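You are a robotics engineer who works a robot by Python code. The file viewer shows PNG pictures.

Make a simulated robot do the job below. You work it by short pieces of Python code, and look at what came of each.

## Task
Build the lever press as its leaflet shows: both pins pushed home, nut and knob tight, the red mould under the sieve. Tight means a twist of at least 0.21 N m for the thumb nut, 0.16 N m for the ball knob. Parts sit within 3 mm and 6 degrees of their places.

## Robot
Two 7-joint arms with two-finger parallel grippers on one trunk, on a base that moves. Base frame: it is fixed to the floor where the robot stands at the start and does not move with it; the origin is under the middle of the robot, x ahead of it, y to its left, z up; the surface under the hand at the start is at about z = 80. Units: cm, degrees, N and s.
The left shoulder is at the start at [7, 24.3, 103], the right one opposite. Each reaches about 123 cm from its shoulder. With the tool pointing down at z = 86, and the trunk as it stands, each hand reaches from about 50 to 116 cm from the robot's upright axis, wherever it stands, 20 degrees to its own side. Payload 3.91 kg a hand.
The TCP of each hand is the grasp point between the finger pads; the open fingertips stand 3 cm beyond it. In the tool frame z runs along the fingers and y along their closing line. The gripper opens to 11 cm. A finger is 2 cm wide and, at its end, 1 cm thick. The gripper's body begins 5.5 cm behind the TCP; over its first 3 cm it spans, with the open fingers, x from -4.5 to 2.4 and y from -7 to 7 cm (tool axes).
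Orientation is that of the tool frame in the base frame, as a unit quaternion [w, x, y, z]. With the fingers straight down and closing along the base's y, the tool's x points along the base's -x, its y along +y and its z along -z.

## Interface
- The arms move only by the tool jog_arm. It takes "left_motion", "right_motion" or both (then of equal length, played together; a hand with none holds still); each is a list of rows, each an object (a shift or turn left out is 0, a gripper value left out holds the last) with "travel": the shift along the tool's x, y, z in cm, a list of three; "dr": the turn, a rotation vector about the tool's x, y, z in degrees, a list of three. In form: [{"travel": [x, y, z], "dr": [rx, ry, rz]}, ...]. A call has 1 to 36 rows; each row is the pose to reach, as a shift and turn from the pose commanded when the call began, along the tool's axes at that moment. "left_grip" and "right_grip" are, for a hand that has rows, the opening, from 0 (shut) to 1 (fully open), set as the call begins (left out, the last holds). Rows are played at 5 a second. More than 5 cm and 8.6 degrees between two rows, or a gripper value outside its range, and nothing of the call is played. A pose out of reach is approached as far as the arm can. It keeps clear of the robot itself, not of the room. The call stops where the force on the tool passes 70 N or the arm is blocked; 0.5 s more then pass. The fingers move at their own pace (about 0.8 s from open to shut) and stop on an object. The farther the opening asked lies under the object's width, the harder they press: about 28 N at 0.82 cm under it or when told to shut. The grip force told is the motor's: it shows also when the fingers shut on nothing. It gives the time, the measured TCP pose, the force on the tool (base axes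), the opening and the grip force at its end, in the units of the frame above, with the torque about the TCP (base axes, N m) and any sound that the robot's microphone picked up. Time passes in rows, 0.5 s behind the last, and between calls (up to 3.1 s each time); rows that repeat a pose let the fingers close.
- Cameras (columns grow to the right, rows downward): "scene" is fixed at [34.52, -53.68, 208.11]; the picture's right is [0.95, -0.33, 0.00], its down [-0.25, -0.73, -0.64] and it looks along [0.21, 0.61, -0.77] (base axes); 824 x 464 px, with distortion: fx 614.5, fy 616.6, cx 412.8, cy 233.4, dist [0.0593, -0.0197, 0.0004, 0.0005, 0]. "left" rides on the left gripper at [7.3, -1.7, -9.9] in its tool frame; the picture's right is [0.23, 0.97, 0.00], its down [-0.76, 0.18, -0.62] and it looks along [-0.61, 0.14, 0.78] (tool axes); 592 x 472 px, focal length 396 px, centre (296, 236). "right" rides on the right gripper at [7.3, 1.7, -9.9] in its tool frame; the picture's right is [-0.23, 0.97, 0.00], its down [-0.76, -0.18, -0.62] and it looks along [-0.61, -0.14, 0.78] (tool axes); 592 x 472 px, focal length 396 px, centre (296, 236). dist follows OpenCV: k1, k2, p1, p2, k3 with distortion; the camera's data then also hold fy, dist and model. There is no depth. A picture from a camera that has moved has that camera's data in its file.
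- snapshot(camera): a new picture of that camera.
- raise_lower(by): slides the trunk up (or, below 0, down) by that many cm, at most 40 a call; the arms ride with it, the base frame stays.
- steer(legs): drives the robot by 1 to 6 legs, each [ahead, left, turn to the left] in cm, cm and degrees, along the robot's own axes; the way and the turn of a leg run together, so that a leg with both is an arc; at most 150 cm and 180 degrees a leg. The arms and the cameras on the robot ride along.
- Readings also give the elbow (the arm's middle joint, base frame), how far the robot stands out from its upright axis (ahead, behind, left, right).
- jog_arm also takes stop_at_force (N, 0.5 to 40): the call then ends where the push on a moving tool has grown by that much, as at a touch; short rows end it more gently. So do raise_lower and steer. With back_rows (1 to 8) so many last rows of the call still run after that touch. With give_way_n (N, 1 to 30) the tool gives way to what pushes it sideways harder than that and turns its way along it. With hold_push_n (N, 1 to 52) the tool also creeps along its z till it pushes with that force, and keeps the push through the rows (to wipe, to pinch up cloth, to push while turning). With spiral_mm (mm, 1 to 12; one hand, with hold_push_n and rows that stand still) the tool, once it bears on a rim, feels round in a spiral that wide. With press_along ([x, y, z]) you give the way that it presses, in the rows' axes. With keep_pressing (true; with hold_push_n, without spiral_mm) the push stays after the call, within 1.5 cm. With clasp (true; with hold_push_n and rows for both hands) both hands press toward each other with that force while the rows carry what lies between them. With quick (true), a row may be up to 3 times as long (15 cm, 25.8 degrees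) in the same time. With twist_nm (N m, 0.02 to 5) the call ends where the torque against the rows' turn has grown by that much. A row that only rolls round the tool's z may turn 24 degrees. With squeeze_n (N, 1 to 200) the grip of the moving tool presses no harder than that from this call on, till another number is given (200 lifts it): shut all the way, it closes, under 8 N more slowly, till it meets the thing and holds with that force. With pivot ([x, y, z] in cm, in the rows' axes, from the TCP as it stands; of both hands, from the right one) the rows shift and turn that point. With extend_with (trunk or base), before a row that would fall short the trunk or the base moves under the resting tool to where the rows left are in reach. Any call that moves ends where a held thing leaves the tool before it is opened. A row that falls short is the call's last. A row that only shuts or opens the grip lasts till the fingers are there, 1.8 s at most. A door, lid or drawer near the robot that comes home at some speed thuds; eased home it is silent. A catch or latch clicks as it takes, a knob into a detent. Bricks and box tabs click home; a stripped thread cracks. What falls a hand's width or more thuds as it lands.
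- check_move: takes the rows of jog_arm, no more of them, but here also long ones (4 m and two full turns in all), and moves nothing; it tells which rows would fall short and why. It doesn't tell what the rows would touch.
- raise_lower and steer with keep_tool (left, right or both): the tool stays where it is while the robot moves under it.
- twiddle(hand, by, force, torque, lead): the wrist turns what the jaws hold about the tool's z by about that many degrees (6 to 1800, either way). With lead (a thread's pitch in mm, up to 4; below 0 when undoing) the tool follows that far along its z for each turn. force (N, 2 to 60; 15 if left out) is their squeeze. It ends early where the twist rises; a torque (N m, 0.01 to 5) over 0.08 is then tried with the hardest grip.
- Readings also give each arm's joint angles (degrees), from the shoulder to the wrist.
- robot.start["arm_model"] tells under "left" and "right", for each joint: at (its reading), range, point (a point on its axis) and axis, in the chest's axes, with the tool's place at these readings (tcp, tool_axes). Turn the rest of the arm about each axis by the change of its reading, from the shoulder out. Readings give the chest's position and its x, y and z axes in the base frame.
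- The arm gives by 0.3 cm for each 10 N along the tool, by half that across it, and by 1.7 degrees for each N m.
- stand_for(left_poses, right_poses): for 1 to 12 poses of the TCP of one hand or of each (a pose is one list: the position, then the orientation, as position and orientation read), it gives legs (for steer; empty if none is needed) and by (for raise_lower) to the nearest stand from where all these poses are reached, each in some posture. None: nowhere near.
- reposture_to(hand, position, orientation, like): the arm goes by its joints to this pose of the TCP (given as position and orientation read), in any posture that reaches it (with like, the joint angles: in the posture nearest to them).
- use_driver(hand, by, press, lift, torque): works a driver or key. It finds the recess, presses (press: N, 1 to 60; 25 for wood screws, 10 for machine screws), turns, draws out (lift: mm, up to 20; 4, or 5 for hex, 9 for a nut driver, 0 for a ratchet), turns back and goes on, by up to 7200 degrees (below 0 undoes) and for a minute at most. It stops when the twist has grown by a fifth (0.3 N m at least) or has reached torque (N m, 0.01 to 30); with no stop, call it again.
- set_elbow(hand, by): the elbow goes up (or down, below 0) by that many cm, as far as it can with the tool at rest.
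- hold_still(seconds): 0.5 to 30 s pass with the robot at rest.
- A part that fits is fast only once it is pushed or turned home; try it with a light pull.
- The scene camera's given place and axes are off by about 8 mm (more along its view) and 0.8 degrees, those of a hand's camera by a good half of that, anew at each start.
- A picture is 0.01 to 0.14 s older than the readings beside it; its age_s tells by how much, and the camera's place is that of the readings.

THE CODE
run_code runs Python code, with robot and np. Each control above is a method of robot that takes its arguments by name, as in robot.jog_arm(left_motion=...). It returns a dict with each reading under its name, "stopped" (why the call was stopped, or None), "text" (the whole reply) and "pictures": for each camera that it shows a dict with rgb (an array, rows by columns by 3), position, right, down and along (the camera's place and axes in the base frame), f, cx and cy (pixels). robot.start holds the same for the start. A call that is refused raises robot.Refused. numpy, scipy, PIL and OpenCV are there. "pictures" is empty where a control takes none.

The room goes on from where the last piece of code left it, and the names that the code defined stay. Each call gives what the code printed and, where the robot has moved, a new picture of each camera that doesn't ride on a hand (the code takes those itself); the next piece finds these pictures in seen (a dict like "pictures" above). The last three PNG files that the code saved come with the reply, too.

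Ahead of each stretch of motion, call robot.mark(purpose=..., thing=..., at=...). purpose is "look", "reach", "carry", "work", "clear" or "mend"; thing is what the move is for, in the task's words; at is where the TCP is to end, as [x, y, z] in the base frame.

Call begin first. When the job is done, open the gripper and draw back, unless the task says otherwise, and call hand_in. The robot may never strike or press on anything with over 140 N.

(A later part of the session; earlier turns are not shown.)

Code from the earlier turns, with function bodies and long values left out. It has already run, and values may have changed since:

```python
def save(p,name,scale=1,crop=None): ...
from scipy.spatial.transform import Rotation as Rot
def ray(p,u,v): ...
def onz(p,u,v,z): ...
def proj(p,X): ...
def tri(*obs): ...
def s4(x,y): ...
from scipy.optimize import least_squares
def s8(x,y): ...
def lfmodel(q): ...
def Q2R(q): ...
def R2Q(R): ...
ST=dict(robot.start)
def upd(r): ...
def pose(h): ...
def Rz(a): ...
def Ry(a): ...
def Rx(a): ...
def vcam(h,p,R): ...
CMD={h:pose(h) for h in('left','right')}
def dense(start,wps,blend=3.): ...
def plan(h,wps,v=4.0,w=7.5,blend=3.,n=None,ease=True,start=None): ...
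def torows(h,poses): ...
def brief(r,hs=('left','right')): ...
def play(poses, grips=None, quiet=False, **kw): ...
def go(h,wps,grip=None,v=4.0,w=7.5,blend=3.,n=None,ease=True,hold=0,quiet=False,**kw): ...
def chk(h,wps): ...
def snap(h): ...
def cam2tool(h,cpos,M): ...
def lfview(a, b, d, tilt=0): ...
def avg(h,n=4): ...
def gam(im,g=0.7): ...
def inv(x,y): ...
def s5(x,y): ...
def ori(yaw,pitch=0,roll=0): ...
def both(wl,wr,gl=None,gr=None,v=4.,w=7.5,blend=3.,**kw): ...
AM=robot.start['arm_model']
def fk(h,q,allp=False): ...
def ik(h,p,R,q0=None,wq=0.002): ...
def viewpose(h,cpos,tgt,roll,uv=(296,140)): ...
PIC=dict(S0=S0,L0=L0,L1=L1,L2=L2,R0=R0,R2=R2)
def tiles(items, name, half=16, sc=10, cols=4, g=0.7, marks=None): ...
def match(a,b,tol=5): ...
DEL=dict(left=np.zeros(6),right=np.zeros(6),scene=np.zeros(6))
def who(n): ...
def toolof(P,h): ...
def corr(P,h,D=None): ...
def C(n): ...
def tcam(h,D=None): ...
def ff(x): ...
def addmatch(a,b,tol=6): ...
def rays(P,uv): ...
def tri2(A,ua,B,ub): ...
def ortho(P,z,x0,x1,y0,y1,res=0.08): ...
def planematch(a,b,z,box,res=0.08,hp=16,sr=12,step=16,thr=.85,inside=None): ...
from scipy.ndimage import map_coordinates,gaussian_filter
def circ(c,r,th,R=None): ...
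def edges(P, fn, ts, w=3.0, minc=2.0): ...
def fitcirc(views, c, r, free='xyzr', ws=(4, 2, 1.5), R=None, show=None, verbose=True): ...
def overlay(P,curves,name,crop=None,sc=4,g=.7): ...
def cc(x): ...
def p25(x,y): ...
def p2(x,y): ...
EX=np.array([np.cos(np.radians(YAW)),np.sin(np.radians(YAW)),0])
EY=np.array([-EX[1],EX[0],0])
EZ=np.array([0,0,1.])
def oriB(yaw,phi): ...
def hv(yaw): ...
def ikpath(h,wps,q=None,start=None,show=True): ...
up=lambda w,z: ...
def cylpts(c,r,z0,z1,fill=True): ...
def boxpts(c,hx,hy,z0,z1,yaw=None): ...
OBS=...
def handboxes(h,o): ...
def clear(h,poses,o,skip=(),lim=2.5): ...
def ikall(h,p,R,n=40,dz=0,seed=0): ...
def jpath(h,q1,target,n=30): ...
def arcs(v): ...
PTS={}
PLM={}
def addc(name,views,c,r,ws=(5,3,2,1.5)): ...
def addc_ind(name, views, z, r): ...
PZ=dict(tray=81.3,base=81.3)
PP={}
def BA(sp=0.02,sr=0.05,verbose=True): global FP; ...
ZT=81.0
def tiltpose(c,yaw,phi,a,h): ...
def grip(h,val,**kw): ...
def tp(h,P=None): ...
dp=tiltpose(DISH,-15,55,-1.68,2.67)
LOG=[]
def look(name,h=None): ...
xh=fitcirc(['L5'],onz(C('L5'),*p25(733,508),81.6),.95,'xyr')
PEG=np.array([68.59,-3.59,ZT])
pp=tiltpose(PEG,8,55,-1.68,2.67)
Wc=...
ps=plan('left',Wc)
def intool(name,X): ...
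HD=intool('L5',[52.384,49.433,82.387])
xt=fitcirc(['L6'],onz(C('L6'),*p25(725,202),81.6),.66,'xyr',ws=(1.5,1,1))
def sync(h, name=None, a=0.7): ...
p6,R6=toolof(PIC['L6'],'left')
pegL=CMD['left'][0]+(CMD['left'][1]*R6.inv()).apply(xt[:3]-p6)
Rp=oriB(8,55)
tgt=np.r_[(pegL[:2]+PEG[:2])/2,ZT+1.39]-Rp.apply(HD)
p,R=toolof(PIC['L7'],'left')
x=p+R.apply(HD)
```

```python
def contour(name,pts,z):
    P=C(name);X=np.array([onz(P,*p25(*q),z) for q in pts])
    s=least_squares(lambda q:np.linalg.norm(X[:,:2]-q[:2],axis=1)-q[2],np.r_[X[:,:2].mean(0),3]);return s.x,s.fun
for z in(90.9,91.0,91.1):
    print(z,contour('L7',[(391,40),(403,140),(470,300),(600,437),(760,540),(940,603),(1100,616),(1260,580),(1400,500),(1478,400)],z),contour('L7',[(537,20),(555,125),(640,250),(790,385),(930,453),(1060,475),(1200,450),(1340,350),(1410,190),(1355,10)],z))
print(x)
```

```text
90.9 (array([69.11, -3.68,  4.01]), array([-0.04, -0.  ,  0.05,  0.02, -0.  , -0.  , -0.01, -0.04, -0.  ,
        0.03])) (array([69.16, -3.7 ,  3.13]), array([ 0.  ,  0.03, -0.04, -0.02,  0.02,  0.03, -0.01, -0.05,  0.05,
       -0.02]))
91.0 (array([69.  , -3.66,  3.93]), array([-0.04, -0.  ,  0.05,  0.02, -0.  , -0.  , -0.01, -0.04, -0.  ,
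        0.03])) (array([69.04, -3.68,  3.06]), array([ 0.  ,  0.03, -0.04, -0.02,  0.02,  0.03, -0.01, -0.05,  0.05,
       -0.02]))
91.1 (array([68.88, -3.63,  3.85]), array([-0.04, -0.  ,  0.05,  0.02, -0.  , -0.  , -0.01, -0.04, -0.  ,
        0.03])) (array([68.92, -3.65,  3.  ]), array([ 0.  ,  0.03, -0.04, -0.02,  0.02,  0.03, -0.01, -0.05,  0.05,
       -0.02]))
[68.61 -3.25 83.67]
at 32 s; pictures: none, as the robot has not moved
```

```python
def shift(a,b,z,box,**kw):
    ua,ub=planematch(a,b,z,box,**kw);A,B=C(a),C(b)
    Xa=np.array([onz(A,*u,z) for u in ua]);Xb=np.array([onz(B,*u,z) for u in ub]);return Xa,Xb,ua,ub
Xa,Xb,ua,ub=shift('L6','L7',81.0,(60,78,-18,10),res=.05,hp=16,sr=12,step=14,thr=.85)
D=Xb-Xa;ok=np.linalg.norm(D-np.median(D,0),axis=1)<.2;print(len(D),ok.sum(),np.median(D,0))
A=np.c_[np.ones(ok.sum()),Xa[ok,:2]-PEG[:2]];co=np.linalg.lstsq(A,D[ok,:2],rcond=None)[0];print(np.round(co,4))
PLM['b67']=('L6','L7','base',ua[ok][::2],ub[ok][::2])
print('peg in L7 frame',xt[:2]+co[0],'dish',x)
```

```text
42 42 [ 0.07 -0.06  0.  ]
[[ 0.07  0.03]
 [ 0.01 -0.  ]
 [ 0.    0.01]]
peg in L7 frame [68.59 -3.59] dish [68.61 -3.25 83.67]
at 32 s; pictures: none, as the robot has not moved
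```

```python
sync('left','L7',1.0)
p0,R0_=CMD['left'];d=np.array([-0.02,-0.34,0])
robot.mark(purpose='carry',thing='mould dish onto the peg',at=[float(a) for a in p0+d-EZ*1.25])
ps=[(p0+d*a-EZ*b,R0_) for a,b in((.6,.08),(1,.2),(1,.4),(1,.6),(1,.8),(1,1.0),(1,1.15),(1,1.3),(1,1.42))]
r=play({'left':ps},stop_at_force=4)
look('L8');p,R=toolof(PIC['L8'],'left');x=p+R.apply(HD);print(x)
overlay('L8',[cc(np.r_[x,2.8]),cc(np.r_[PEG[:2],81.64,.7])],'l.png',(0,0,592,380),2.5)
```

```text
STOPPED: stopped in row 8 (left hand): the force on the tool changed by as much as was asked; the commanded pose now lies on the row's line, as far along as the tool got
left p [66.92 -3.9  83.9 ] ypr [-171.49   55.34   -0.07] F [-0.9, -1.1, 2.5] M [-0.02, -0.04, -0.01] open 5.49 gf 19.0 J [14.1, 9.2, -46.2, 115.2, -28.4, -84.9, -127.9]
left joints allow a turn about the tool's z of: [140.0, -60.0]
stopped in row 8 (left hand): the force on the tool changed by as much as was asked; the commanded pose now lies on the row's line, as far along as the tool got
L8 pic-cmd [0.07 0.14 0.07] [ 0.03 -0.06 -0.18] read-cmd [0. 0. 0.] [0. 0. 0.]
[68.57 -3.53 82.72]
at 34 s; pictures: scene, l.png
```

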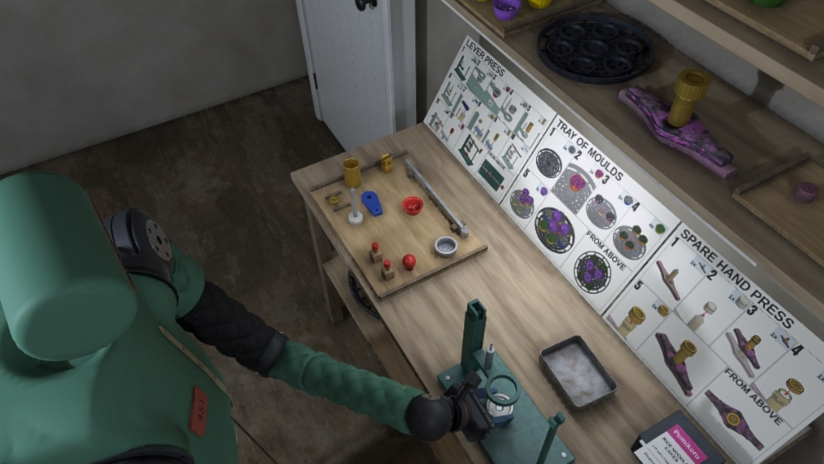

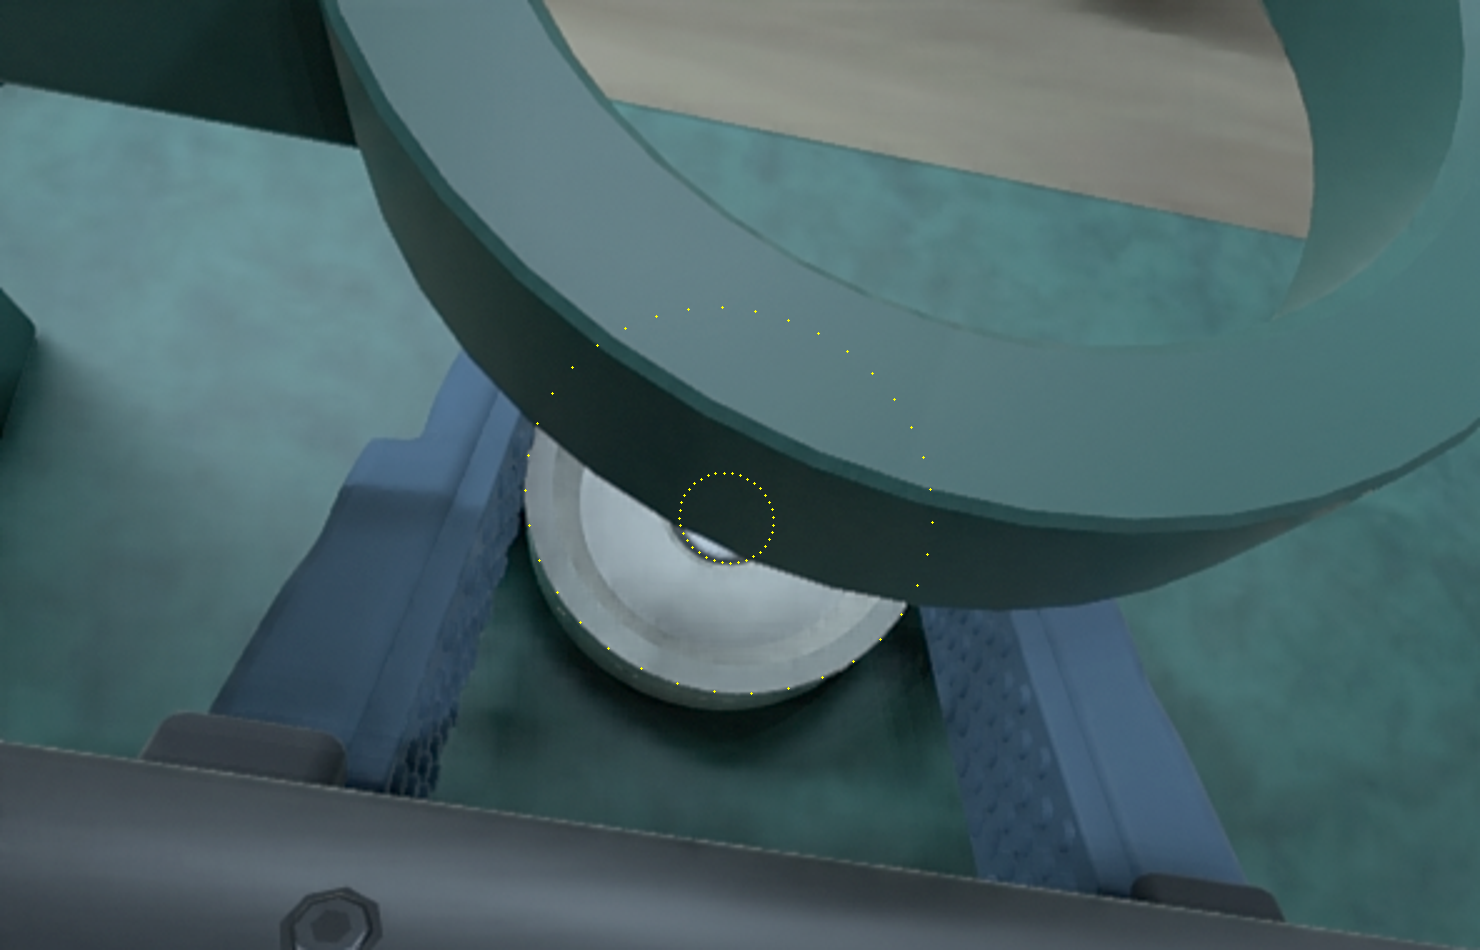

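```python
def addplane(key,a,b,zk,box,sub=2,**kw):
    Xa,Xb,ua,ub=shift(a,b,PZ[zk],box,**kw)
    if len(ua)<4: print(key,'few');return
    D=Xb-Xa;A=np.c_[np.ones(len(D)),Xa[:,:2]-Xa[:,:2].mean(0)];ok=np.linalg.norm(D-np.median(D,0),axis=1)<.3
    for _ in range(3):
        co=np.linalg.lstsq(A[ok],D[ok,:2],rcond=None)[0];ok=np.linalg.norm(A@co-D[:,:2],axis=1)<.08
    st=max(1,ok.sum()//30);PLM[key]=(a,b,zk,ua[ok][::st],ub[ok][::st]);print(key,len(D),ok.sum(),co[0])
addplane('b68','L6','L8','base',(60,78,-18,10),res=.05,step=14)
addplane('bR2L6','R2','L6','base',(60,78,-20,10),res=.07,step=12,thr=.8)
addplane('bR3L6','R3','L6','base',(60,78,-20,10),res=.07,step=12,thr=.7)
addplane('t34','L3','L4','tray',(48,64,38,58),res=.05,step=14,thr=.8)
PTS['peg'].append(('L6',*proj(C('L6'),xt[:3])))
BA(sp=.07,sr=.1)
p,R=toolof(PIC['L8'],'left');c=corr(PIC['L8'],'left',{'left':DEL['left']+PP['L8']});c0=C('L8')
print('dish top in L8',p+R.apply(HD)+c['position']-c0['position'])
```

```text
b68 29 29 [0.14 0.02]
bR2L6 134 131 [-0.18 -0.08]
bR3L6 107 101 [-0.2  -0.05]
t34 33 31 [ 0.26 -0.03]
DEL {'left': [0.104, -0.112, 0.775, 0.106, -0.346, 0.387], 'right': [0.087, 0.248, 0.29, -0.168, -0.164, -0.363], 'scene': [-0.0, 0.0, 0.0, 0.0, -0.0, -0.0]} 
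sd [0.02 0.04 0.07 0.07 0.07 0.06 0.03 0.05 0.08 0.09 0.09 0.07] FP [0.95 2.91 0.06] {'tray': np.float64(80.92987935970369), 'base': np.float64(81.16487730084863)}
{'fing': 0.38, 'b2nr': 0.37, 'b2nl': 0.17, 'b2fl': 0.0, 'b1nl': 0.21, 'b1fl': 0.29, 'pin2': 0.41, 'pin1': 0.07, 'rim': 0.01, 'scrA': 0.1, 'scrB': 0.07, 'peg': 0.67, 'studtip': 0.2, 'shoulder': 0.2, 'plgtop': 0.61, 'dish': 0.18, 'hs': 0.24, 'hb': 0.19, 'barrel': 0.2, 't02': 0.28, 't03': 0.58, 't23': 0.48, 'b02': 0.14, 'b23': 0.25, 'b03': 0.51, 'b67': 0.21, 'b68': 0.23, 'bR2L6': 0.17, 'bR3L6': 0.31, 't34': 0.33}
pp {'L0': [0.03, 0.05, 0.03, -0.06, -0.06, 0.06], 'L2': [-0.04, 0.02, -0.0, -0.03, 0.06, 0.0], 'L3': [0.01, -0.05, -0.02, 0.11, 0.01, -0.04], 'L4': [0.0, 0.09, -0.02, -0.07, 0.02, -0.01], 'L6': [0.01, -0.12, -0.05, 0.05, -0.02, 0.02], 'L7': [0.0, 0.01, 0.08, 0.0, 0.01, -0.06], 'L8': [0.03, 0.04, 0.07, -0.0, -0.02, -0.03], 'R0': [0.01, -0.03, -0.01, 0.03, 0.0, -0.01], 'R2': [-0.01, -0.02, -0.04, 0.01, 0.0, -0.03], 'R3': [0.04, -0.05, -0.02, -0.01, 0.01, -0.06]}
{'b2nr': [54.13, 43.13, 83.77], 'b2nl': [53.63, 45.62, 83.75], 'b2fl': [56.14, 46.06, 83.71], 'b1nl': [54.84, 39.29, 83.85], 'b1fl': [57.35, 39.74, 83.83], 'pin2': [55.12, 44.61, 86.8], 'pin1': [56.33, 38.28, 86.89], 'rim': [52.54, 31.99, 81.88], 'scrA': [65.72, -19.1, 81.32], 'scrB': [77.08, -16.87, 81.32], 'peg': [68.58, -3.58, 81.72], 'studtip': [67.57, 1.89, 100.42], 'shoulder': [67.5, 1.82, 98.0], 'plgtop': [53.58, 59.42, 93.11]}
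{'dish': [52.55, 49.47, 82.17, 2.82], 'hs': [59.82, 60.37, 81.88, 0.38], 'hb': [59.24, 65.84, 81.84, 0.67], 'barrel': [56.61, 73.44, 88.69, 2.02]}
dish top in L8 [68.56 -3.58 82.65]
at 34 s; pictures: none, as the robot has not moved
```

```python
ZB=81.16;ZT=80.93
p0,R0_=CMD['left']
robot.mark(purpose='work',thing='press the mould dish home',at=[float(a) for a in p0-EZ*.1])
r=play({'left':[(p0-EZ*b,R0_) for b in(.1,.2,.3,.4,.5)]},stop_at_force=8)
print(tp('left')[0])
```

```text
STOPPED: stopped in row 4 (left hand): the force on the tool changed by as much as was asked; the commanded pose now lies on the row's line, as far along as the tool got
left p [66.91 -3.95 83.9 ] ypr [-171.48   55.44   -0.06] F [0.9, 1.2, 1.9] M [0.02, -0.06, 0.05] open 5.49 gf 18.6 J [14.1, 9.2, -46.3, 115.1, -28.5, -85.0, -127.8]
left joints allow a turn about the tool's z of: [140.0, -60.0]
stopped in row 4 (left hand): the force on the tool changed by as much as was asked; the commanded pose now lies on the row's line, as far along as the tool got
[67.03 -3.95 84.01]
at 35 s; pictures: scene
```

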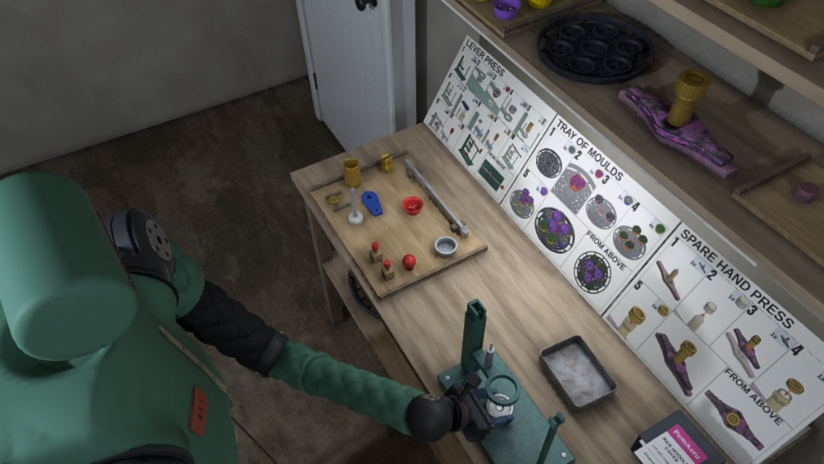

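```python
PLACE_D=CMD['left']
p0,R0_=CMD['left']
out=(p0-EX*6.5+EZ*2,R0_)
robot.mark(purpose='clear',thing='mould dish',at=[float(a) for a in out[0]])
ps=[(p0,R0_)]*2+plan('left',[(p0-EX*1.5+EZ*.7,R0_),out],v=2.5,blend=1)
r=play({'left':ps},{'left':.72})
look('L9');look('R6')
xd=fitcirc([('L9',(-100,100))],[68.58,-3.58,82.56],2.8,'xyz');xt=fitcirc(['L9'],[68.58,-3.58,81.72],.64,'xyr',ws=(2,1.5,1))
overlay('L9',[cc(xd),cc(xt)],'l.png',(150,0,450,200),4)
overlay('R6',[cc(xd),cc(np.r_[xd[:2],ZB,2.8])],'r.png',(160,20,300,140),8)
```

```text
left p [60.85 -5.04 86.02] ypr [-171.58   55.35   -0.25] F [0.2, 0.1, 0.3] M [-0.05, -0.05, 0.02] open 7.88 gf 0.0 J [11.3, 9.0, -49.8, 121.4, -32.3, -90.1, -128.1]
left joints allow a turn about the tool's z of: [150.0, -60.0]
L9 pic-cmd [0.27 0.12 0.12] [ 0.09  0.09 -0.11] read-cmd [0.33 0.12 0.12] [0.09 0.11 0.06]
R6 pic-cmd [ 0.06 -0.19 -0.1 ] [-0.08  0.31 -0.13] read-cmd [ 0.05 -0.17  0.15] [ 0.01  0.22 -0.11]
 circle [68.71, -3.591, 82.603, 2.8] med res 0.04 50
 circle [68.654, -3.592, 81.72, 0.707] med res 0.25 78
at 37 s; pictures: scene, l.png, r.png
```

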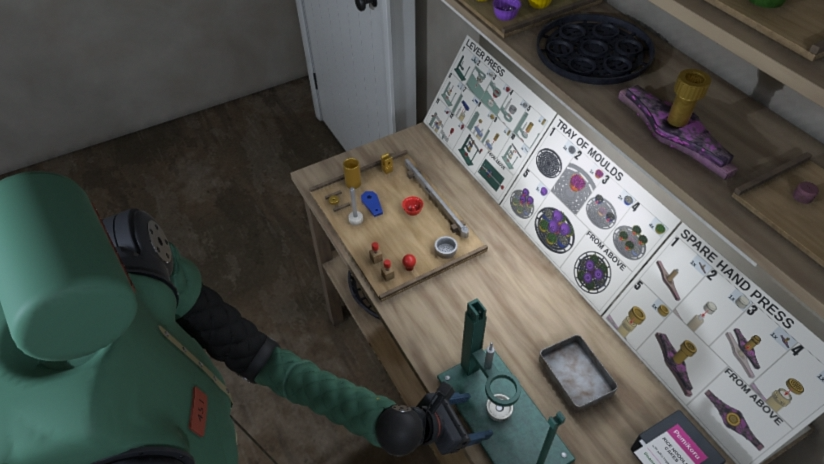

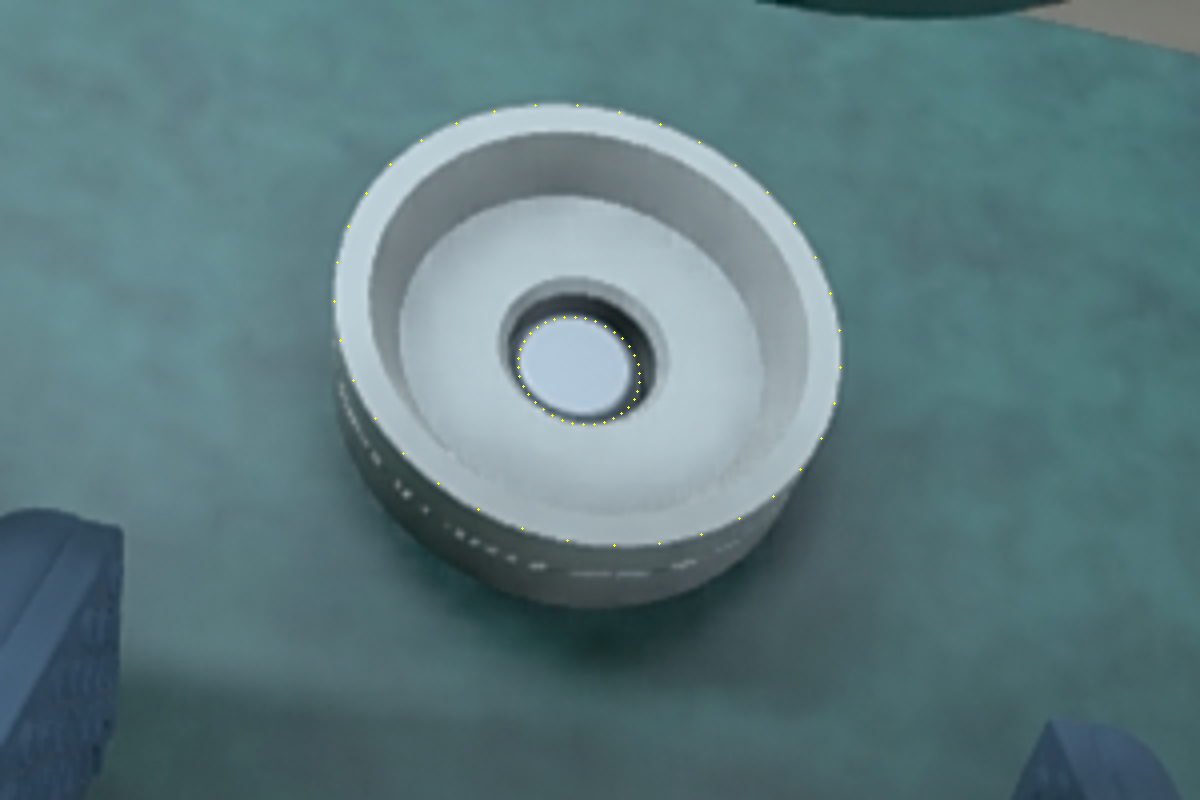

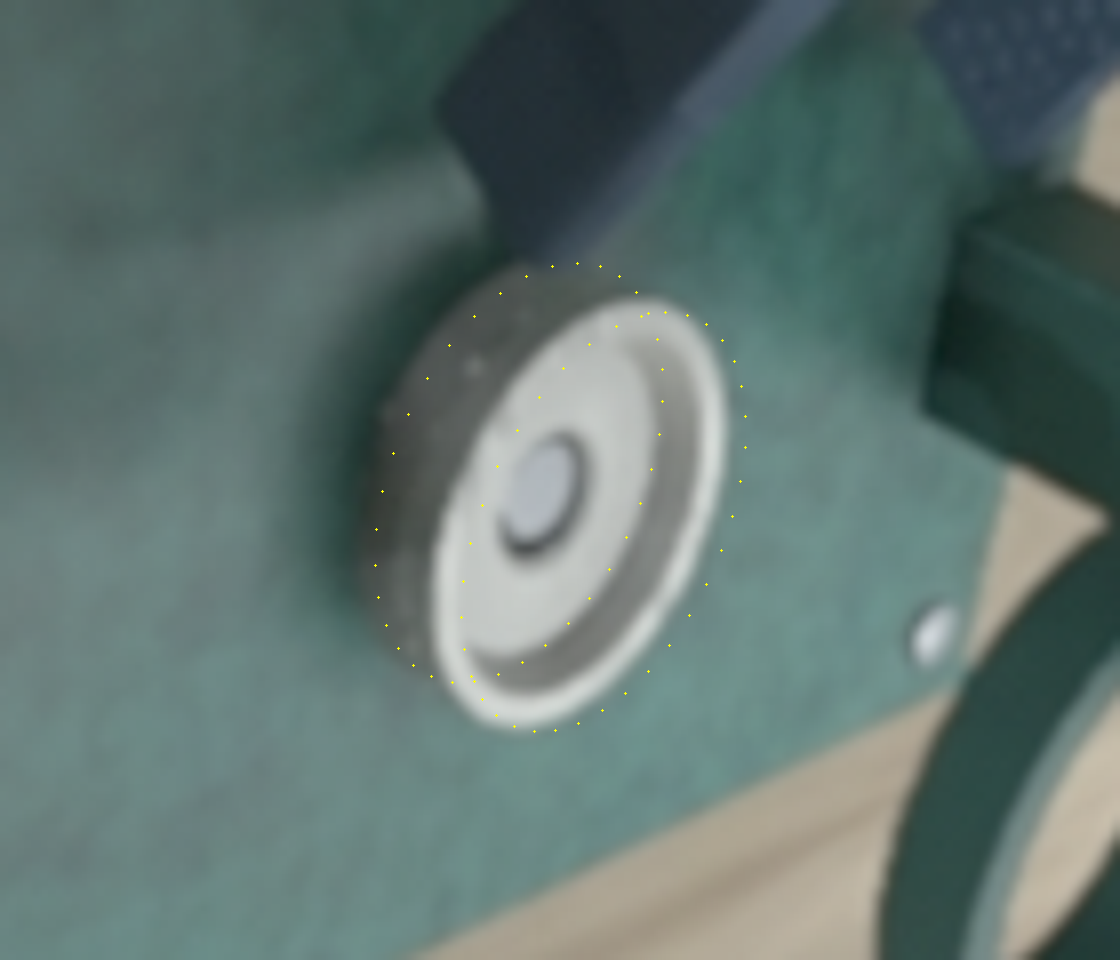

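```python
def simarm(h,ps,q=None,W=None):
    q=np.array(ST[h+'_joint angles'] if q is None else q,float);rg=np.array(AM[h]['range']);out=[]
    W=np.ones(7) if W is None else np.array(W,float)
    for p,R in ps:
        p=p+np.array([-.8,-.35,1.0])
        for it in range(4):
            P,Q=fk(h,q);e=np.r_[p-P,np.degrees((R*Q.inv()).as_rotvec())]
            J=np.zeros((6,7))
            for j in range(7):
                dq=q.copy();dq[j]+=.01;P2,Q2=fk(h,dq);J[:,j]=np.r_[P2-P,np.degrees((Q2*Q.inv()).as_rotvec())]/.01
            Wi=np.diag(1/W);q=np.clip(q+Wi@J.T@np.linalg.solve(J@Wi@J.T+1e-4*np.eye(6),e),rg[:,0],rg[:,1])
        out.append(q.copy())
    return out
qs=simarm('left',plan('left',Wc[:-1],start=dp),[-51.2,65.4,18.3,128.5,23.4,-22.5,-142.6]);print(qs[-1],fk('left',qs[-1],True)[2][3])
OBS['table']=np.array([[53.08,19.51,0]+EY*b+EX*a+EZ*80 for a in(0,5,10,20) for b in np.arange(-60,62,2.)])
def armclear(h,qs,lim=8):
    res={}
    for i,q in enumerate(qs):
        pts=fk(h,q,True)[2]+[.8,.35,-1.];e,w=pts[3],pts[5]
        for n,X in OBS.items():
            t=np.clip((X-e)@(w-e)/((w-e)@(w-e)),0,1);d=(np.linalg.norm(X-(e+t[:,None]*(w-e)),axis=1)-(7.5-2*t)).min()
            if d<res.get(n,(lim,))[0]: res[n]=(round(float(d),1),i)
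    print('arm',res,'end q',qs[-1].round(),'elbow',fk(h,qs[-1],True)[2][3].round())
MOULD=np.array([69.85,57.6,83.7,2.85])
for yw in(35,45,55):
    mp=tiltpose(MOULD,yw,55,-1.5,3.9);mpre=(mp[0]+EZ*7-hv(yw)*3,mp[1])
    Wm=[(np.array([56,3,89.]),oriB(8,55)),(np.array([59,20,92.]),oriB(15,55)),(np.array([63,40,94.]),oriB(yw-10,55)),mpre]
    ps=plan('left',Wm+[mp]);clear('left',ps,7.9,('mould','table'),4);armclear('left',simarm('left',ps))
```

```text
[  14.35   11.78  -52.79  121.64  -28.93  -92.23 -124.58] [22.6  32.03 75.88]
clear 20 {'floor': (1.1, 'f+t', 19), 'post': (2.76, 'f+t', 5), 'plunger': (3.36, 'body', 19), 'pin2': (1.6, 'wrist', 19), 'lever': (2.69, 'f+t', 19), 'plate': (2.29, 'body', 19)}
arm {'plunger': (4.5, 19), 'pin2': (2.3, 19), 'pin1': (6.0, 19), 'knob': (7.8, 19), 'table': (7.7, 19)} end q [  -5.   42.   -0.  116.    0.  -70. -125.] elbow [ 8. 60. 87.]
clear 20 {'floor': (1.1, 'f+t', 19), 'post': (2.79, 'f+t', 5), 'pin2': (1.54, 'wrist', 19), 'lever': (2.04, 'f+t', 19), 'knob': (2.96, 'rear', 19), 'sieve': (3.62, 'body', 19), 'plate': (2.58, 'f-b', 19), 'pin1': (3.59, 'wrist', 19)}
arm {'pin2': (1.1, 19), 'plunger': (6.2, 19), 'pin1': (4.3, 19), 'knob': (6.0, 19), 'table': (6.6, 19)} end q [  -1.   38.   -2.  115.   -7.  -79. -121.] elbow [10. 57. 85.]
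clear 20 {'floor': (1.1, 'f+t', 19), 'post': (2.81, 'f+t', 5), 'pin2': (2.23, 'rear', 19), 'sieve': (2.31, 'body', 19), 'lever': (1.52, 'f+t', 19), 'pin1': (3.11, 'wrist', 19), 'knob': (2.86, 'rear', 19), 'plate': (2.6, 'f-b', 19)}
arm {'pin1': (2.7, 19), 'pin2': (-0.1, 19), 'knob': (4.7, 19), 'table': (5.4, 19), 'plunger': (7.6, 19)} end q [   2.   34.   -2.  113.  -14.  -87. -117.] elbow [12. 54. 83.]
at 37 s; pictures: none, as the robot has not moved
```

```python
def elbow_to(h,q,z):
    P,Q=fk(h,q);rg=np.array(AM[h]['range']);q=np.array(q,float);z0=fk(h,q,True)[2][3][2]
    for zz in np.linspace(z0,z,10):
        q0=q.copy()
        def f(x):
            a,b,pts=fk(h,x,True);return np.r_[(a-P)*5,np.degrees((b*Q.inv()).as_rotvec())*3,pts[3][2]-zz,.001*(x-q0)]
        q=least_squares(f,np.clip(q,rg[:,0]+.01,rg[:,1]-.01),bounds=(rg[:,0],rg[:,1])).x
    return q
yw=42
mp=tiltpose(MOULD,yw,55,-1.5,3.9);mpre=(mp[0]+EZ*7-hv(yw)*3,mp[1])
Wm=[(np.array([55.5,2,89.]),oriB(8,55)),(np.array([57.5,14,91.5]),oriB(10,55)),(np.array([61,28,93.]),oriB(18,55)),(np.array([64,42,94.]),oriB(yw-10,55)),mpre]
ps=plan('left',Wm);clear('left',ps,7.9,('table',),4);qs=simarm('left',ps);armclear('left',qs);chk('left',ps)
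for z in(115,125):
    q=elbow_to('left',qs[-1],z);print(z,q.round())
    q2=simarm('left',plan('left',[mp],start=mpre),q);armclear('left',q2)
    q3=simarm('left',plan('left',Wm[::-1]+[up(PLACE_D,2)],start=mp),q2[-1]);armclear('left',q3)
    sv=(np.array([72.6,41.3,86]),ori(190))
    q4=simarm('left',plan('left',Wm[:2]+[up(sv,10),sv],start=PLACE_D),q3[-1]);armclear('left',q4)
    q5=simarm('left',plan('left',[up(sv,10),(np.array([54,10,100]),ori(190)),(np.array([62,-5,100]),ori(190)),(PEG+EZ*14,ori(190))],start=sv),q4[-1]);armclear('left',q5)
```

```text
clear 18 {'floor': (2.77, 'f+t', 0), 'post': (3.4, 'f+t', 5)}
arm {'pin2': (7.7, 17)} end q [  -2.   41.    0.  123.   -2.  -84. -123.] elbow [10. 60. 87.]
every row is in reach
115 [ 31.  76. -53. 123.  12. -81. -83.]
arm {'pin2': (2.5, 3), 'plunger': (3.9, 3), 'pin1': (4.9, 3), 'knob': (6.5, 3)} end q [ 28.  73. -55. 115.   8. -75. -81.] elbow [ 18.  74. 112.]
arm {'plunger': (5.1, 0), 'pin1': (5.6, 20), 'pin2': (3.9, 0), 'knob': (7.8, 0), 'table': (3.0, 20)} end q [  40.   23.  -73.  117.  -10.  -98. -101.] elbow [41. 42. 88.]
arm {'pin1': (6.6, 0), 'pin2': (6.2, 0), 'table': (3.3, 0), 'plunger': (6.0, 18)} end q [  42.   58.  -51.  104.   67.  -92. -133.] elbow [ 30.  68. 106.]
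arm {'plunger': (4.4, 12), 'pin2': (4.2, 15), 'post': (-3.3, 19), 'pin1': (4.6, 18), 'stud': (4.7, 19)} end q [  56.   22.  -63.  107.   63. -109.  -97.] elbow [ 51.  41. 100.]
125 [  87.   78. -116.  123.   16.  -77.  -69.]
arm {'pin2': (2.5, 3), 'plunger': (4.8, 3), 'pin1': (4.9, 3), 'knob': (6.5, 3)} end q [  82.   74. -118.  115.   12.  -72.  -64.] elbow [ 25.  75. 123.]
arm {'plunger': (6.1, 0), 'pin1': (5.9, 0), 'pin2': (3.9, 0), 'knob': (7.8, 0), 'post': (4.9, 20)} end q [  75.   22. -110.  117.   14.  -96.  -66.] elbow [ 56.  41. 113.]
arm {'post': (6.0, 0)} end q [  90.   61. -114.  104.   85.  -67. -127.] elbow [ 36.  69. 126.]
arm {'post': (3.7, 19)} end q [  93.   25. -106.  107.   88.  -74.  -88.] elbow [ 58.  43. 129.]
at 37 s; pictures: scene
```

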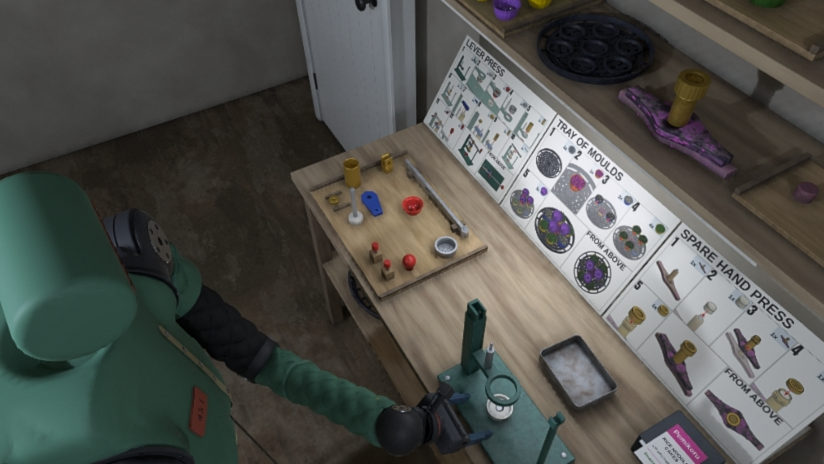

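```python
sync('left','L9',.6)
robot.mark(purpose='reach',thing='red mould',at=[float(a) for a in mp[0]])
r=go('left',Wm,v=4.2);print(ST['left_elbow'])
r=upd(robot.set_elbow(hand='left',by=40));brief(r,['left']);print(ST['left_elbow'])
look('L10')
overlay('L10',[cc(MOULD)],'l.png',(0,0,592,380),2.5)
```

```text
left p [66.6  54.57 91.68] ypr [-138.47   54.55   -0.2 ] F [0.5, -1.0, 1.0] M [0.0, 0.0, 0.02] open 7.88 gf 0.0 J [-1.0, 41.1, -0.3, 122.3, -2.3, -83.9, -123.2]
left joints allow a turn about the tool's z of: [80.0, -130.0]
[9.82, 59.62, 86.07]
left p [66.74 54.52 91.66] ypr [-138.46   54.73   -0.28] F [-0.3, -0.1, 0.2] M [-0.02, 0.0, 0.01] open 7.88 gf 0.0 J [86.4, 76.7, -116.0, 122.3, 15.3, -77.5, -69.1]
[22.63, 76.04, 124.56]
L10 pic-cmd [ 0.19 -0.08 -0.12] [-0.14  0.3  -0.4 ] read-cmd [ 0.23 -0.07 -0.17] [-0.06  0.31 -0.23]
at 47 s; pictures: scene, l.png
```

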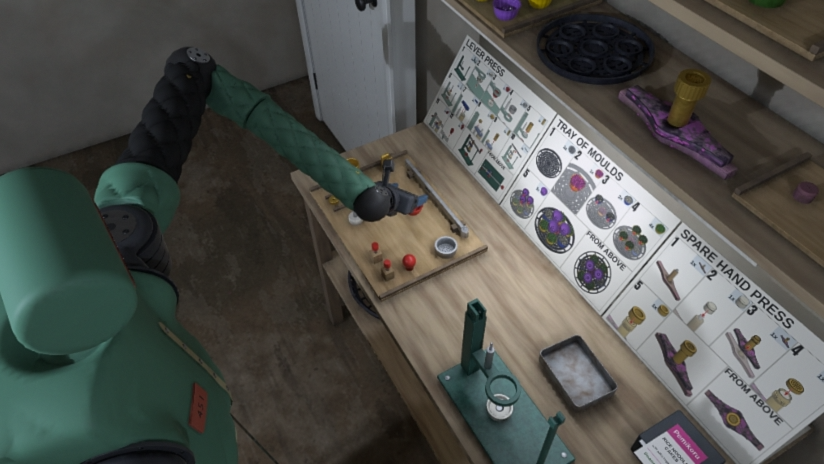

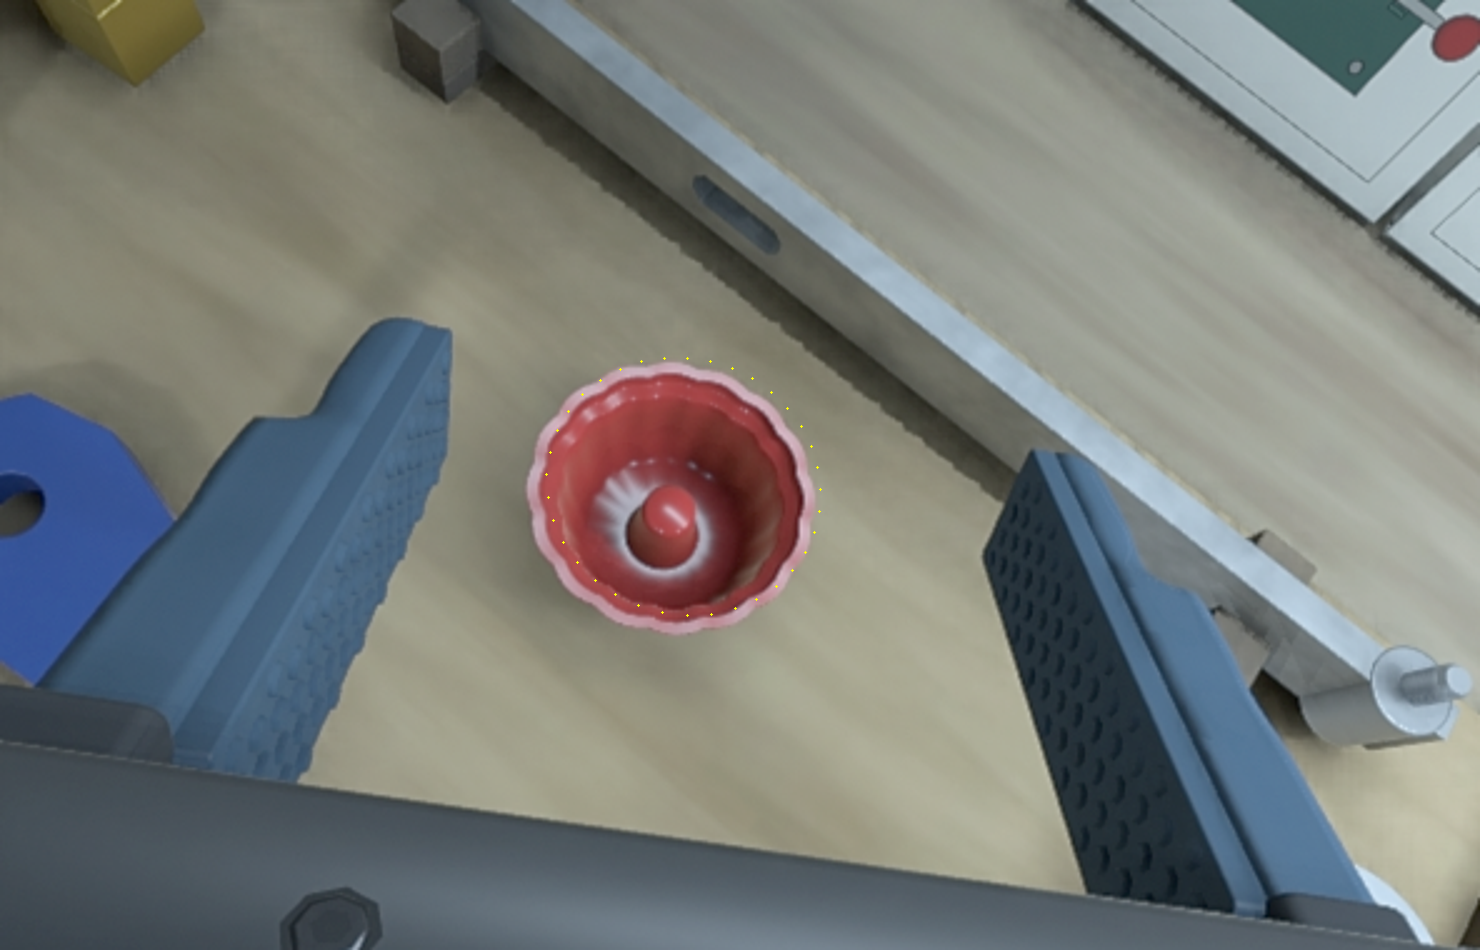

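```python
addplane('t2_10','L2','L10','tray',(58,78,44,74),res=.07,step=12,thr=.8)
def redmask_fit(name,c,r,arc,col=(0,1)):
    P=C(name);im=P['rgb'].astype(float);rd=(im[...,0]-im[...,1])/(im[...,0]+im[...,1]+10)
    th=np.radians(np.arange(arc[0],arc[1],3.));rr=np.arange(r+.9,r-.6,-.02);out=[]
    for t in th:
        uv=proj(P,np.array(c)+np.c_[rr*np.cos(t),rr*np.sin(t),0*rr]);v=map_coordinates(rd,[uv[:,1],uv[:,0]],order=1)
        bg=np.median(v[:10]);k=np.argmax(v>bg+.06);pk=v[k:k+8].max();k=np.argmax(v>(bg+pk)/2);out.append(uv[k])
    return np.array(out)
obs=[('L10',redmask_fit('L10',[69.7,57.8,83.7],2.95,(0,360))),('L2',redmask_fit('L2',[69.7,57.7,83.7],2.95,(-100,80))),('L0',redmask_fit('L0',[69.7,57.7,83.7],2.95,(-70,110)))]
def fr(x): return np.concatenate([np.linalg.norm(np.array([onz(C(n),*u,x[2]) for u in uv])[:,:2]-x[:2],axis=1)-x[3] for n,uv in obs])
s=least_squares(fr,[69.7,57.7,83.7,2.95],loss='cauchy',f_scale=.06);print(s.x,np.median(abs(s.fun)))
MOULD=s.x
x10=least_squares(lambda x:np.linalg.norm(np.array([onz(C('L10'),*u,MOULD[2]) for u in obs[0][1]])[:,:2]-x[:2],axis=1)-x[2],[69.7,57.7,2.9]).x;print(x10)
overlay('R3',[cc(MOULD),cc(np.r_[MOULD[:2],ZT,1.8])],'r.png',(370,45,425,100),14)
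```

```text
t2_10 34 24 [ 0.08 -0.04]
[69.47 57.59 83.74  2.97] 0.02729870053009731
[69.47 57.56  2.96]
at 47 s; pictures: r.png
```

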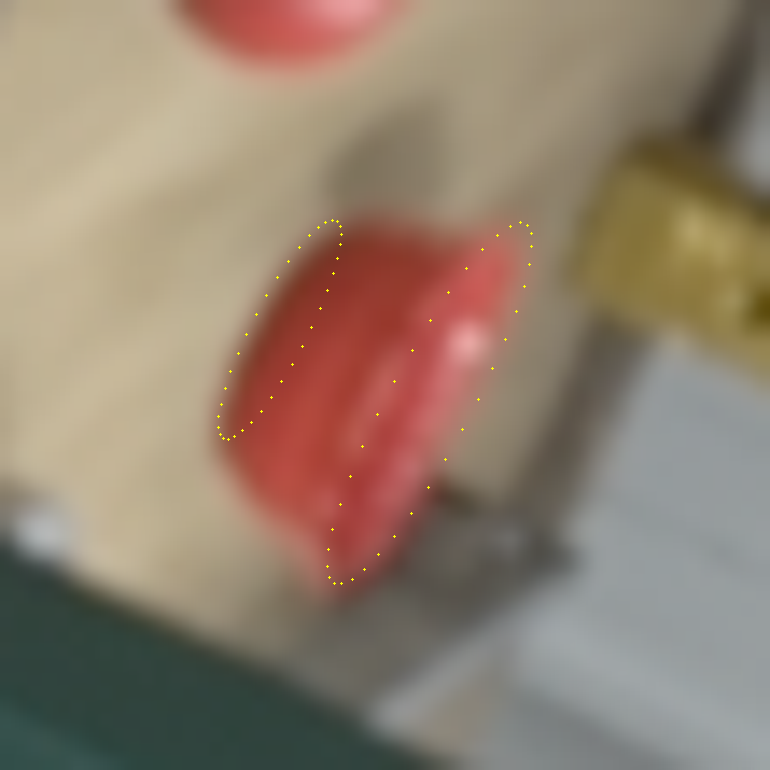

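```python
sync('left','L10',.7)
mp=tiltpose([69.45,57.59],yw,55,-1.5,3.8)
robot.mark(purpose='reach',thing='red mould',at=[float(a) for a in mp[0]])
r=go('left',[up(mp,2.5),mp],v=2.2,blend=1.5,stop_at_force=5)
if not r['stopped']:
    r=grip('left',0,squeeze_n=12)
look('L11')
uv=redmask_fit('L11',MOULD[:3],2.95,(0,360))
s=least_squares(lambda x:np.linalg.norm(np.array([onz(C('L11'),*u,x[2]) for u in uv])[:,:2]-x[:2],axis=1)-2.96,MOULD[:3],loss='cauchy',f_scale=.05);print(s.x)
HM=intool('L11',s.x);print(HM)
overlay('L11',[cc(np.r_[s.x,2.96])],'l.png',(100,40,480,320),3.5)
```

```text
left p [68.36 56.76 84.67] ypr [-137.81   54.56   -0.27] F [0.1, 0.5, 0.6] M [-0.02, 0.01, -0.01] open 7.88 gf 0.0 J [82.5, 73.3, -118.6, 115.2, 11.8, -72.9, -63.8]
left joints allow a turn about the tool's z of: [120.0, -250.0]
left p [68.37 56.73 84.66] ypr [-137.55   54.81    0.36] F [0.0, -0.2, 0.7] M [0.01, 0.0, 0.05] open 5.78 gf 10.3 J [82.3, 73.3, -118.5, 115.2, 11.5, -72.9, -63.5]
left joints allow a turn about the tool's z of: [120.0, -250.0]
L11 pic-cmd [-0.06  0.14 -0.1 ] [-0.3   0.13  0.11] read-cmd [ 0.03  0.14 -0.07] [-0.28  0.    0.15]
[69.38 57.72 83.59]
[0.01 0.01 1.82]
at 53 s; pictures: scene, l.png
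```

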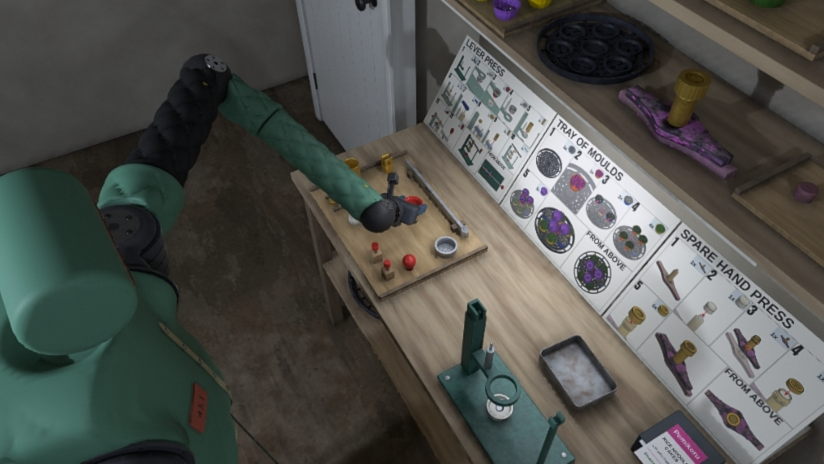

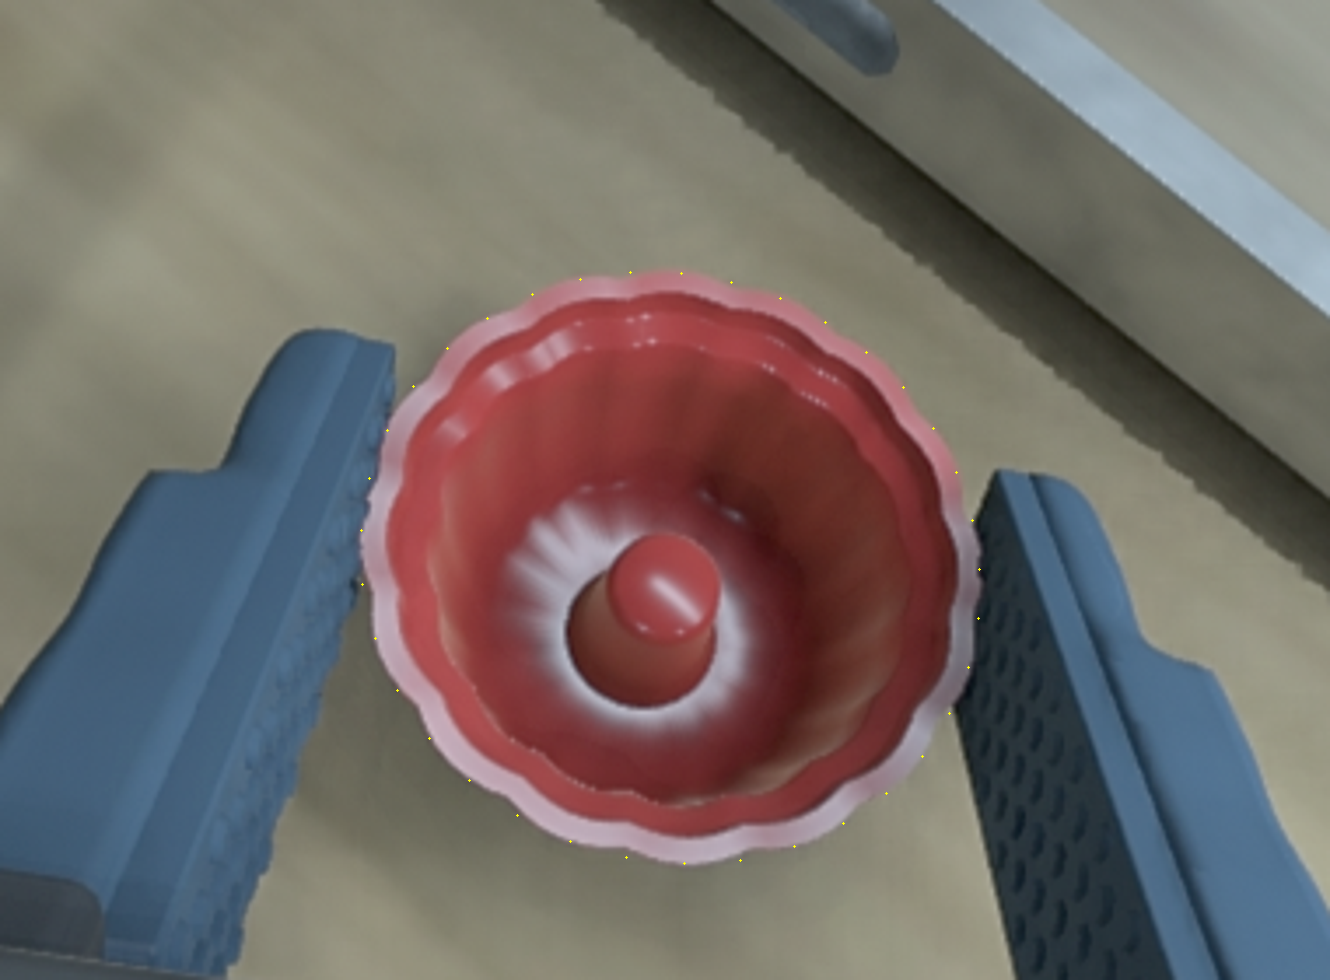

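```python
del OBS['mould']
PEG=np.array([68.60,-3.59,ZB])
Rp=oriB(8,55);tm=np.r_[PEG[:2],81.9+2.75]-Rp.apply(HM);print(tm)
Wc=[up(mp,8),(np.array([64,42,93.5]),oriB(yw-10,55)),(np.array([59.5,26,92.]),oriB(18,55)),(np.array([56,12,90.]),oriB(10,55)),(np.array([55.5,-2,88.]),Rp),(tm-EX*6.5+EZ*1.4,Rp)]
ps=plan('left',Wc,v=3.8);clear('left',ps+[(tm+EZ*1.3,Rp)],5.8,('table',),4);armclear('left',simarm('left',ps+plan('left',[(tm,Rp)],start=ps[-1])));chk('left',ps)
print(min(np.linalg.norm((p+R.apply(HM)-(PEG+EY*11.4))[:2]) for p,R in ps))
```

```text
[67.12 -3.79 85.69]
clear 23 {'pin2': (2.88, 'wrist', 0), 'lever': (3.2, 'f+t', 0), 'floor': (2.63, 'f-t', 0), 'post': (3.89, 'body', 22), 'ring': (0.44, 'f-b', 22), 'stud': (1.01, 'cam', 22)}
arm {'plunger': (5.7, 0), 'pin1': (6.1, 0), 'pin2': (3.9, 0), 'knob': (7.9, 0), 'post': (4.7, 25)} end q [  75.   22. -110.  117.   14.  -96.  -66.] elbow [ 56.  41. 113.]
every row is in reach
9.22868657062301
at 53 s; pictures: scene
```

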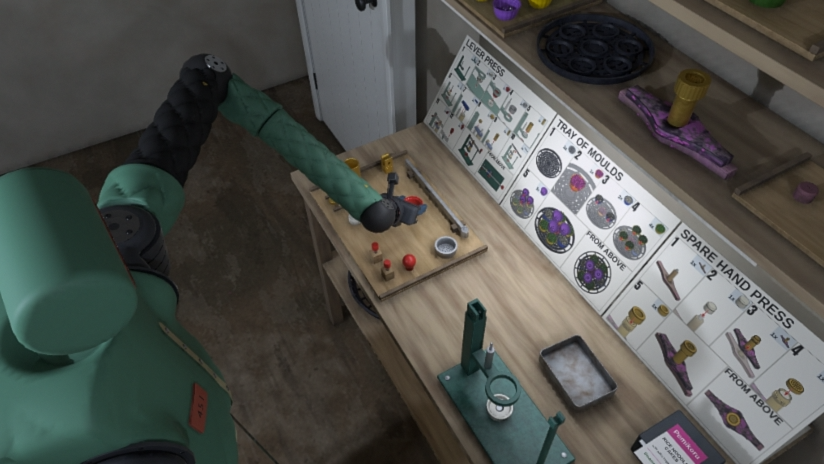

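```python
robot.mark(purpose='carry',thing='red mould into the dish',at=[float(a) for a in tm])
r=go('left',Wc,v=3.8);print(ST['left_elbow'])
look('L12');look('R7')
p,R=toolof(PIC['L12'],'left');x=p+R.apply(HM)
xd=fitcirc([('L12',(-80,90))],[68.6,-3.59,82.58],2.8,'xyz')
overlay('L12',[cc(np.r_[x,2.96]),cc(xd)],'l.png',(0,0,592,380),2.5)
overlay('R7',[cc(np.r_[x,2.96]),cc(np.r_[x-EZ*2.75,1.8]),cc(np.r_[PEG[:2],82.58,2.8])],'r.png',(130,0,430,200),4)
```

```text
left p [60.84 -4.9  87.08] ypr [-172.05   54.92    0.12] F [-0.5, -0.4, -0.4] M [-0.01, 0.0, 0.0] open 5.79 gf 10.5 J [74.4, 20.5, -111.4, 122.6, 13.2, -102.4, -63.3]
left joints allow a turn about the tool's z of: [150.0, -290.0]
[56.55, 40.16, 111.63]
L12 pic-cmd [ 0.2   0.12 -0.01] [-0.09  0.19 -0.38] read-cmd [ 0.11  0.1  -0.01] [-0.08  0.07 -0.15]
R7 pic-cmd [ 0.06 -0.19 -0.1 ] [-0.08  0.3  -0.14] read-cmd [ 0.1  -0.18  0.09] [ 0.06  0.21 -0.08]
 circle [68.682, -3.701, 82.51, 2.8] med res 0.05 42
at 58 s; pictures: scene, l.png, r.png
```

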